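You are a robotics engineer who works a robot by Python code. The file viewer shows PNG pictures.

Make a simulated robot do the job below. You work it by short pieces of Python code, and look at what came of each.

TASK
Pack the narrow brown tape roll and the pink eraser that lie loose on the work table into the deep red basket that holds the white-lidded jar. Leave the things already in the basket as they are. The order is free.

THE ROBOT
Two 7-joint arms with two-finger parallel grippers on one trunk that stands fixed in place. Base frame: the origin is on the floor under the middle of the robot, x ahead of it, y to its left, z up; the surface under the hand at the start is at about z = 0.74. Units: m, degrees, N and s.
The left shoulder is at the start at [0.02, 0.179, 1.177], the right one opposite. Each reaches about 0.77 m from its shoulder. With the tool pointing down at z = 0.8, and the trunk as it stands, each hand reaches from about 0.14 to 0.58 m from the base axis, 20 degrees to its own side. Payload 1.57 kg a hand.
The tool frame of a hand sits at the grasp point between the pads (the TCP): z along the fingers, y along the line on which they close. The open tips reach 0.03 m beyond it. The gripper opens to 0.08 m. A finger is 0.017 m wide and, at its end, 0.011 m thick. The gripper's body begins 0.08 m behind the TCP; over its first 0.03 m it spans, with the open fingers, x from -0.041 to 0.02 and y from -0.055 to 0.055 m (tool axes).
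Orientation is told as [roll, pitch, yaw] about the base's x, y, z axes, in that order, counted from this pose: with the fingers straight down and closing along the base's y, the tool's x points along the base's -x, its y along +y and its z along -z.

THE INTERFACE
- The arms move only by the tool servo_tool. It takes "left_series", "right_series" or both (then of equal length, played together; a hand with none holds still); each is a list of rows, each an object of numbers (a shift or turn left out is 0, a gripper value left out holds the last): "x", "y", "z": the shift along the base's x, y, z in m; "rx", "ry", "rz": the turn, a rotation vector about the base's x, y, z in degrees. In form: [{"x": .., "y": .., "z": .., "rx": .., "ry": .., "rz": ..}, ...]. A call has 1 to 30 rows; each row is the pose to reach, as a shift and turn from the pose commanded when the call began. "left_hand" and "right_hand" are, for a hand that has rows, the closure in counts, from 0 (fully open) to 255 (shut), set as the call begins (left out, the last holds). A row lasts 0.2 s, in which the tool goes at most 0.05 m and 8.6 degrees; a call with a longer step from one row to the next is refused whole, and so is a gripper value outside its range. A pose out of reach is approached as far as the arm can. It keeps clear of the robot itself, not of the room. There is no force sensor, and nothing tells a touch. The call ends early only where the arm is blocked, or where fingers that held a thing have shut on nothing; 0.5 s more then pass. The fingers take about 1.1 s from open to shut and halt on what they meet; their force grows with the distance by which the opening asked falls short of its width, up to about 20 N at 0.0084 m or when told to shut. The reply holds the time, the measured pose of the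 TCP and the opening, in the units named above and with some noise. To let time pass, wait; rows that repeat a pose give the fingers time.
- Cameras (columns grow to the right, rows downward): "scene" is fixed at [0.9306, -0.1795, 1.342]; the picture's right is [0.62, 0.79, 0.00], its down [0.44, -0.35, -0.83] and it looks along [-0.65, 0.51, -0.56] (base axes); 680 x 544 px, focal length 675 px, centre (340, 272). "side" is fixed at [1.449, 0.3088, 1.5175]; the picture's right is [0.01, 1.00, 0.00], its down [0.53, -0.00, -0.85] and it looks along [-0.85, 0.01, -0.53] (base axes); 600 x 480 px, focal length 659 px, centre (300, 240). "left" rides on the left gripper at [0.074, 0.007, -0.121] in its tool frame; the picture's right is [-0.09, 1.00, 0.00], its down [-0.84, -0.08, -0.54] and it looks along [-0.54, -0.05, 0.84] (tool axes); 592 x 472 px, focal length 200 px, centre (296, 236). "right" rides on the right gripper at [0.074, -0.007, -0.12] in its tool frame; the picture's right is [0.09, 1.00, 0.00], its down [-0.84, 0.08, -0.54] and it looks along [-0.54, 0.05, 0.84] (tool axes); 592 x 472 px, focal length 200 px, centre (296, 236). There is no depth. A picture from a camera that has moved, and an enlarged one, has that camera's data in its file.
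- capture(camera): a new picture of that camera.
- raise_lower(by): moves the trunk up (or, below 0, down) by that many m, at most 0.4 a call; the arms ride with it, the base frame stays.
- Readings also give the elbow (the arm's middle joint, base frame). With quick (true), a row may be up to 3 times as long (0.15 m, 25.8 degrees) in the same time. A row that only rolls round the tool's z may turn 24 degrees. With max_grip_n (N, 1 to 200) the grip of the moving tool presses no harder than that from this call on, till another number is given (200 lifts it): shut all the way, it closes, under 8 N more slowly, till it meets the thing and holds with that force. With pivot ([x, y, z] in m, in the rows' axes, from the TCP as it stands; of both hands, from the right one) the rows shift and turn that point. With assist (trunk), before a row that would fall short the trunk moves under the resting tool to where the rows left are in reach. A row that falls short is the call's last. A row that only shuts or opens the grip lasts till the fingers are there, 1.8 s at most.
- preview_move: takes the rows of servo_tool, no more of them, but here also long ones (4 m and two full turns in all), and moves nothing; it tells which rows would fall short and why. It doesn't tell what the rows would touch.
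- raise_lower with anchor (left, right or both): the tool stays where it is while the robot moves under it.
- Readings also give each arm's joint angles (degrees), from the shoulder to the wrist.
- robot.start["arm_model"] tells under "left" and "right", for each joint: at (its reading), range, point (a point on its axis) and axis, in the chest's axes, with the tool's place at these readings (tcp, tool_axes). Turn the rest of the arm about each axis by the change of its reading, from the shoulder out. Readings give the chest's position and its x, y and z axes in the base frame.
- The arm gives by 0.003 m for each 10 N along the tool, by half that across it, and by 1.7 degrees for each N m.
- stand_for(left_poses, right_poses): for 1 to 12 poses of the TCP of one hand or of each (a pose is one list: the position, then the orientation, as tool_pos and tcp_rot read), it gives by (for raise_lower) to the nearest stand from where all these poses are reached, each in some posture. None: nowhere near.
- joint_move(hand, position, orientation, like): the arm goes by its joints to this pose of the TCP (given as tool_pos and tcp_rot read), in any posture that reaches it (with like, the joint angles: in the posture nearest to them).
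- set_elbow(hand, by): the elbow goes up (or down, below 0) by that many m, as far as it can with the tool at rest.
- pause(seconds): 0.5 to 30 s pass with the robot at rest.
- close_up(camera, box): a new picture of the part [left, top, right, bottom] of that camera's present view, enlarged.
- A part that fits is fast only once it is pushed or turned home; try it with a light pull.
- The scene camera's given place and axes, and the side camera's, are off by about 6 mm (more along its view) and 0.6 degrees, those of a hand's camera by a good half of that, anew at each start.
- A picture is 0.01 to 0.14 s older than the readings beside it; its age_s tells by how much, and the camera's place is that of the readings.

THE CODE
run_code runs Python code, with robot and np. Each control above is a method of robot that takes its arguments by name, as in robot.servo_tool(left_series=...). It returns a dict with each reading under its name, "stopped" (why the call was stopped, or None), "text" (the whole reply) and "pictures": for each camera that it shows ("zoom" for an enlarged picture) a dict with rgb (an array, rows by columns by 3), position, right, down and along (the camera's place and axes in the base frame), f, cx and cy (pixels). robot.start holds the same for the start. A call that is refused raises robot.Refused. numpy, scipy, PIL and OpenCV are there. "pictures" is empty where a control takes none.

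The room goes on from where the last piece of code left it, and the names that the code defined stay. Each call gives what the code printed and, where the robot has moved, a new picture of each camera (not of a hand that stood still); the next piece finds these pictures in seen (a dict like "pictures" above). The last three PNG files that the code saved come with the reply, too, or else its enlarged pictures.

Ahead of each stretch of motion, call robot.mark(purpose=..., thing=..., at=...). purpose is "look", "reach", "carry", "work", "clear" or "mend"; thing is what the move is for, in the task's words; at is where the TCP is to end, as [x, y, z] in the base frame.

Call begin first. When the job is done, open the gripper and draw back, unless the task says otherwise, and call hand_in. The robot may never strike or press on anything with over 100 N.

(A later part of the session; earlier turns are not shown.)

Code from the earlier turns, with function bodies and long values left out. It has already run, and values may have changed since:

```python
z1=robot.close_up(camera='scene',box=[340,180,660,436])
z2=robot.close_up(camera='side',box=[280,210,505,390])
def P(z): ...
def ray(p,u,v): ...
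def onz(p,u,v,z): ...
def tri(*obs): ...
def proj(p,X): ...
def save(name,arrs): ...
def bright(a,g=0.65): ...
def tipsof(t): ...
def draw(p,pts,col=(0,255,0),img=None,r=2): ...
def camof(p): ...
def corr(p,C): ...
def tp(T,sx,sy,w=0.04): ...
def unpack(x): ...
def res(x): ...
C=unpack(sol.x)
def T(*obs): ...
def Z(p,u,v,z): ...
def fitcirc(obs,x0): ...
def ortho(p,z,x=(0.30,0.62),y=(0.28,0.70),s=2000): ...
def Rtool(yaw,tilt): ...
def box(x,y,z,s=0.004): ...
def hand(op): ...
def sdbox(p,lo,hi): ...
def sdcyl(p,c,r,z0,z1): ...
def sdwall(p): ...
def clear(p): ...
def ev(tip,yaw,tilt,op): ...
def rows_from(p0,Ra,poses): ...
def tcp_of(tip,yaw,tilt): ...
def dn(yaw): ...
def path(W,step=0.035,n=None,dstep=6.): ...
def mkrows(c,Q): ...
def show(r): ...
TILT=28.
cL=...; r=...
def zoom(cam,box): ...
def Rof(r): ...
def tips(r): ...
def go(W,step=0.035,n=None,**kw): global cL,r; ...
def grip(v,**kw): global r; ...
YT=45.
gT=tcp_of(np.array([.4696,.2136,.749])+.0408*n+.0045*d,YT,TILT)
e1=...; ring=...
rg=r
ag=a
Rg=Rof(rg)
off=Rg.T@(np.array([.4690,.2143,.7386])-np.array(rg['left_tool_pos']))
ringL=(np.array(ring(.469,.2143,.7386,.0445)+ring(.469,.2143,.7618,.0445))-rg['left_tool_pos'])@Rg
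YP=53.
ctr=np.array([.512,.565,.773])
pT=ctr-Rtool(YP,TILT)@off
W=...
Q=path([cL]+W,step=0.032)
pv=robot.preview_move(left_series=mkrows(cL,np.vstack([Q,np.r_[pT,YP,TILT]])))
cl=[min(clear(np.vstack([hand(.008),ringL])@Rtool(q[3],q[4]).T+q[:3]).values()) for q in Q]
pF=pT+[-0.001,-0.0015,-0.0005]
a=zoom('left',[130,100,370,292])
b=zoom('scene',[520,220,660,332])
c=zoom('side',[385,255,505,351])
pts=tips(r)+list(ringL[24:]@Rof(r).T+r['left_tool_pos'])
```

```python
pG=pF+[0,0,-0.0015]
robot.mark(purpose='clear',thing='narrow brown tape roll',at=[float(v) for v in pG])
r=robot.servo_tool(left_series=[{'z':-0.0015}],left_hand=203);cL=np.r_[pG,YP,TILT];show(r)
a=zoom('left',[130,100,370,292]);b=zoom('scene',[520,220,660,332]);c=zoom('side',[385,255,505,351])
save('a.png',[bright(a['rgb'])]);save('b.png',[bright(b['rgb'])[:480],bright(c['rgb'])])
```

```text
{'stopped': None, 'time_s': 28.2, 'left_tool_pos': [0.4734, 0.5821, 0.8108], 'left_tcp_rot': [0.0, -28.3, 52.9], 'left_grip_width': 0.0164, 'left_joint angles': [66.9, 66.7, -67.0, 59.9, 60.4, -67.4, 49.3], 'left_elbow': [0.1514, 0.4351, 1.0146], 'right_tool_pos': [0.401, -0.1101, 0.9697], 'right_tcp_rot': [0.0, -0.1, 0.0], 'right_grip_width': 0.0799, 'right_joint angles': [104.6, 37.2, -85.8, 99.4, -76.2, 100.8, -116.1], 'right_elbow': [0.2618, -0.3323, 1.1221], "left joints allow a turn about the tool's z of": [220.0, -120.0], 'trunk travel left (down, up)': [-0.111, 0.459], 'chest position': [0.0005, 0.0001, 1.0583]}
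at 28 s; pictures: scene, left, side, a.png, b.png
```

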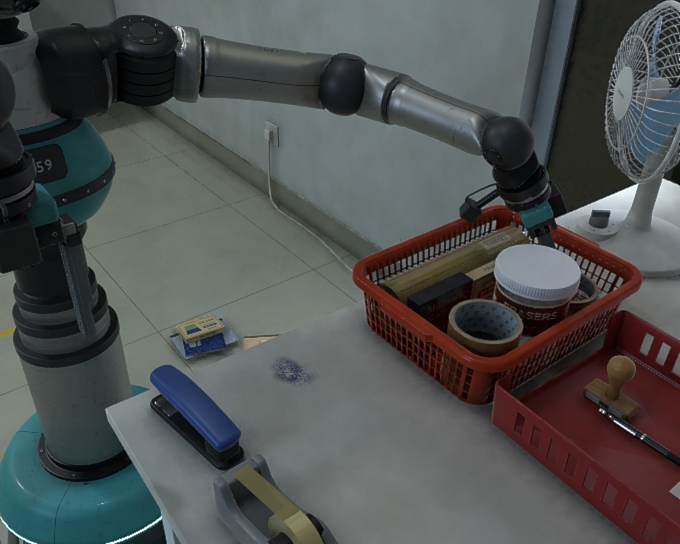

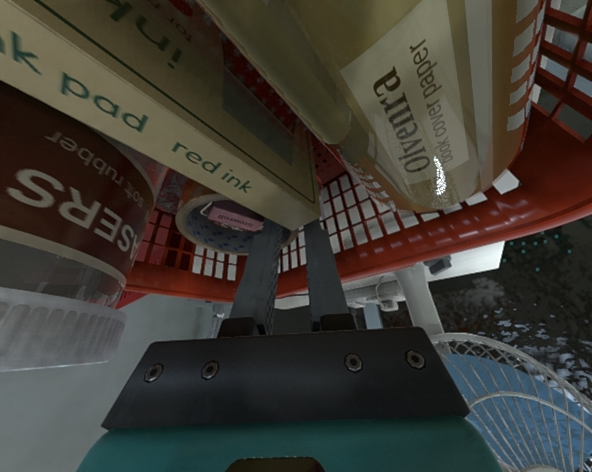

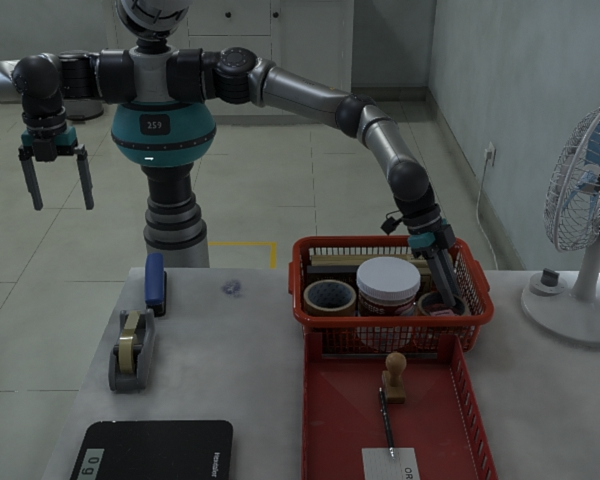

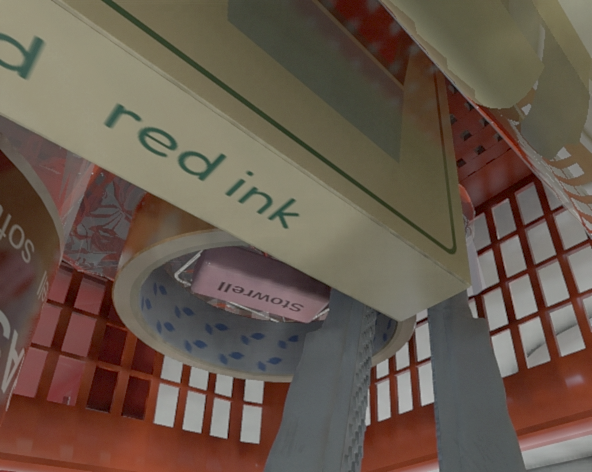

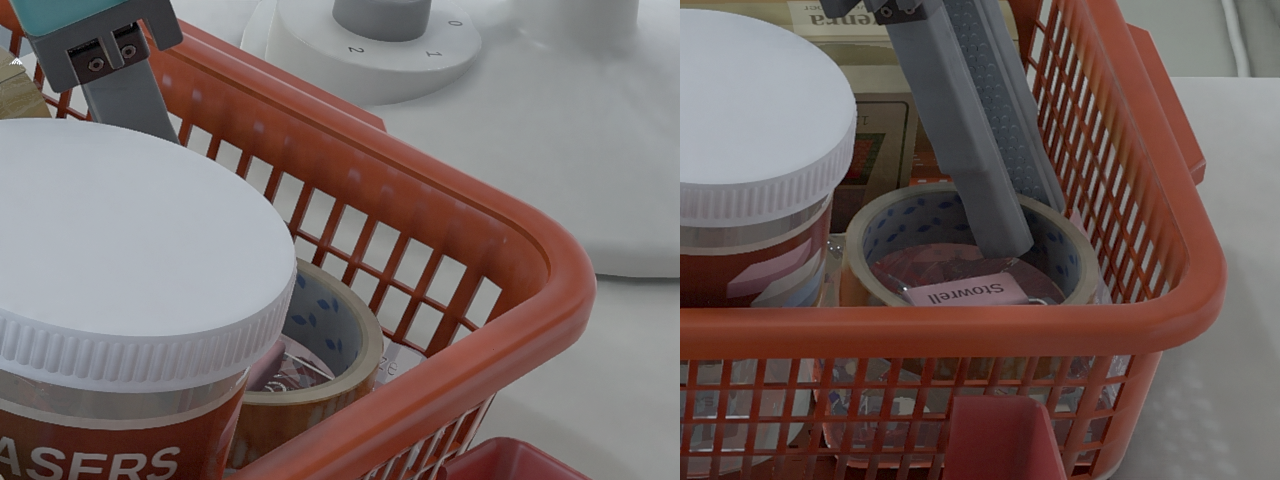

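```python
end=np.array([0.42,0.50,0.99])
robot.mark(purpose='clear',thing='narrow brown tape roll',at=[float(v) for v in end])
go([np.r_[cL[:3]+[0,0,0.03],YP,TILT],np.r_[cL[:3]+[-0.008,-0.012,0.095],YP,TILT]],n=5)
if r['stopped'] is None: go([np.r_[end,45,TILT]],n=6,left_hand=0)
a=zoom('left',[150,60,390,252]);b=zoom('scene',[340,180,660,436]);c=zoom('side',[280,210,505,390])
save('a.png',[bright(a['rgb'])]);save('b.png',[bright(P(z1)['rgb']),bright(b['rgb'])]);save('c.png',[bright(P(z2)['rgb']),bright(c['rgb'])])
```

```text
{'stopped': None, 'time_s': 29.7, 'left_tool_pos': [0.4654, 0.5697, 0.9037], 'left_tcp_rot': [0.0, -28.1, 52.9], 'left_grip_width': 0.0164, 'left_joint angles': [79.2, 70.5, -67.3, 68.1, 60.7, -81.4, 48.8], 'left_elbow': [0.1426, 0.4423, 1.043], 'right_tool_pos': [0.4011, -0.11, 0.9698], 'right_tcp_rot': [0.0, -0.1, 0.0], 'right_grip_width': 0.0799, 'right_joint angles': [104.7, 37.2, -85.7, 99.3, -76.1, 101.0, -116.1], 'right_elbow': [0.2622, -0.3338, 1.1227], "left joints allow a turn about the tool's z of": [220.0, -120.0], 'trunk travel left (down, up)': [-0.111, 0.459], 'chest position': [0.0011, 0.0002, 1.0568]}
{'stopped': None, 'time_s': 31.4, 'left_tool_pos': [0.4201, 0.502, 0.9893], 'left_tcp_rot': [0.0, -28.2, 44.9], 'left_grip_width': 0.08, 'left_joint angles': [85.4, 78.2, -61.1, 91.6, 65.9, -97.7, 51.3], 'left_elbow': [0.1053, 0.4605, 1.0636], 'right_tool_pos': [0.401, -0.1099, 0.9697], 'right_tcp_rot': [0.0, -0.1, 0.0], 'right_grip_width': 0.0799, 'right_joint angles': [104.7, 37.2, -85.7, 99.3, -76.1, 101.0, -116.1], 'right_elbow': [0.2622, -0.3338, 1.1227], "left joints allow a turn about the tool's z of": [220.0, -120.0], 'trunk travel left (down, up)': [-0.111, 0.459], 'chest position': [0.0011, 0.0003, 1.0568]}
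at 31 s; pictures: scene, left, side, a.png, b.png, c.png
```

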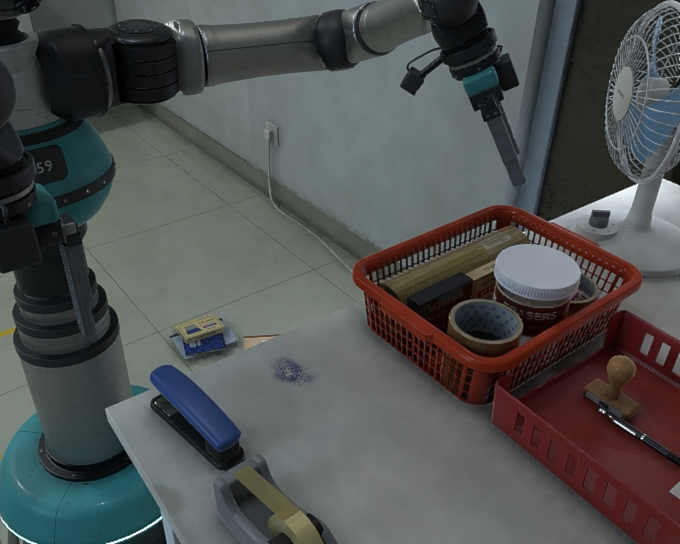

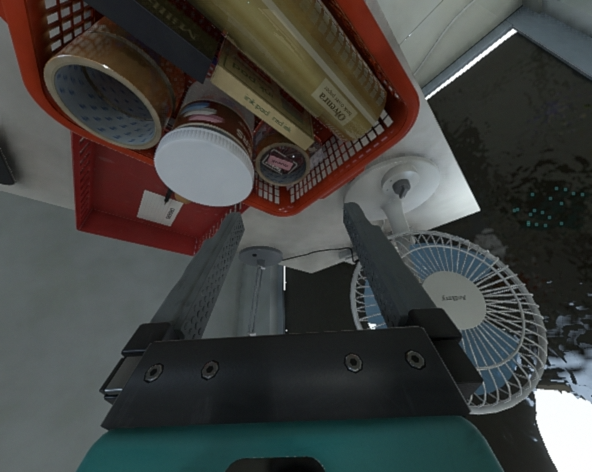

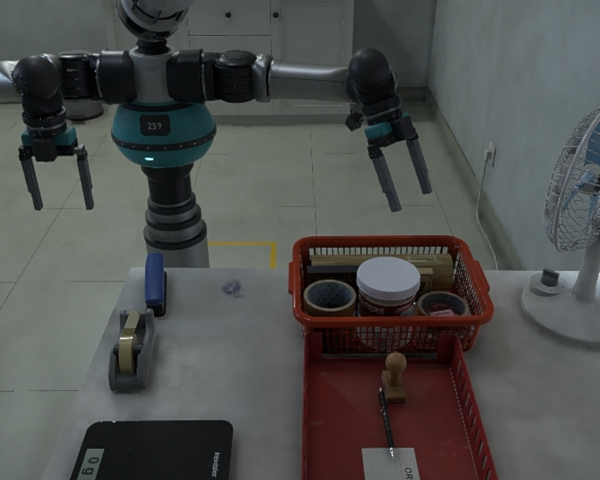

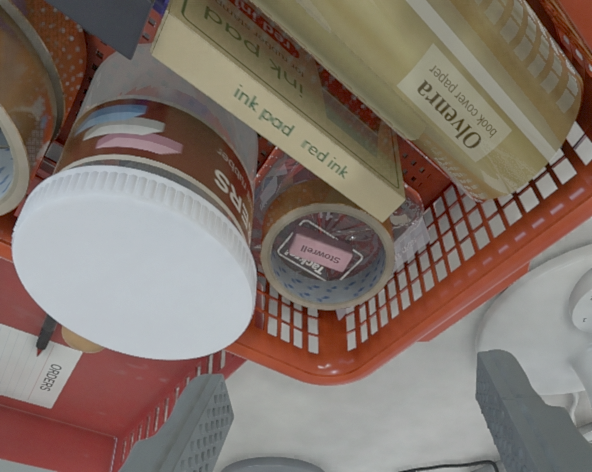

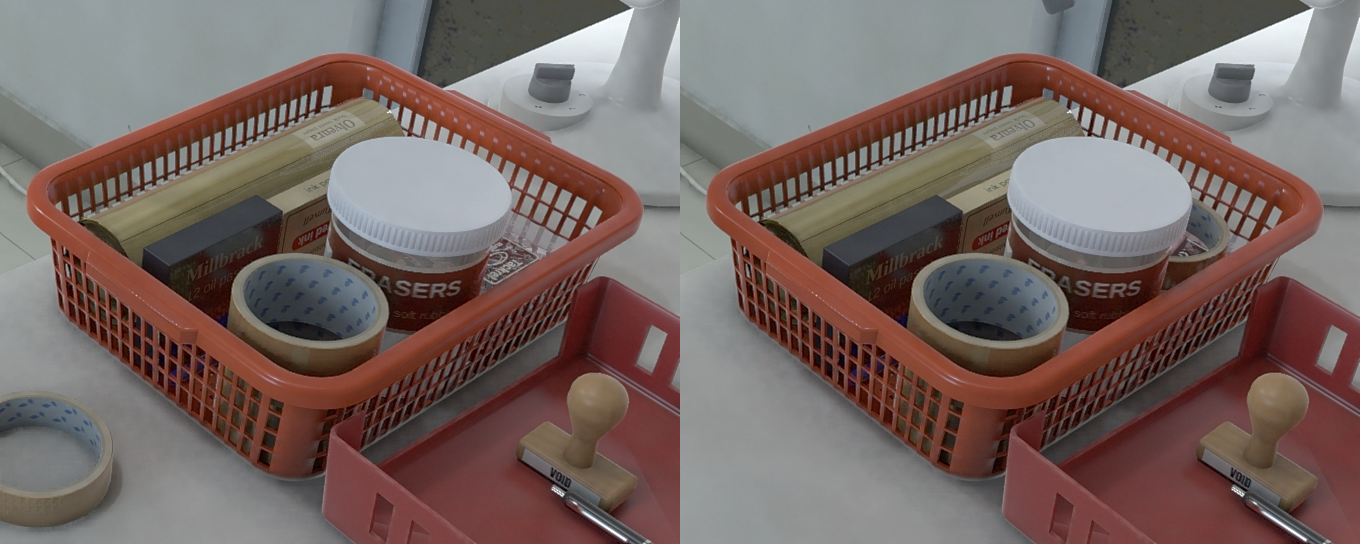

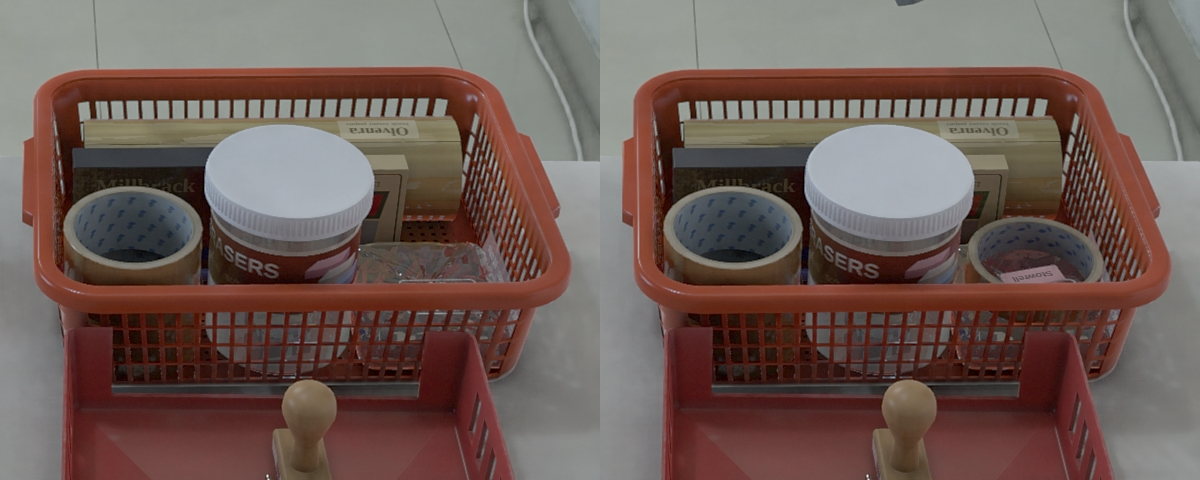

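Request:
hand_in()

```text
Handed in.
```

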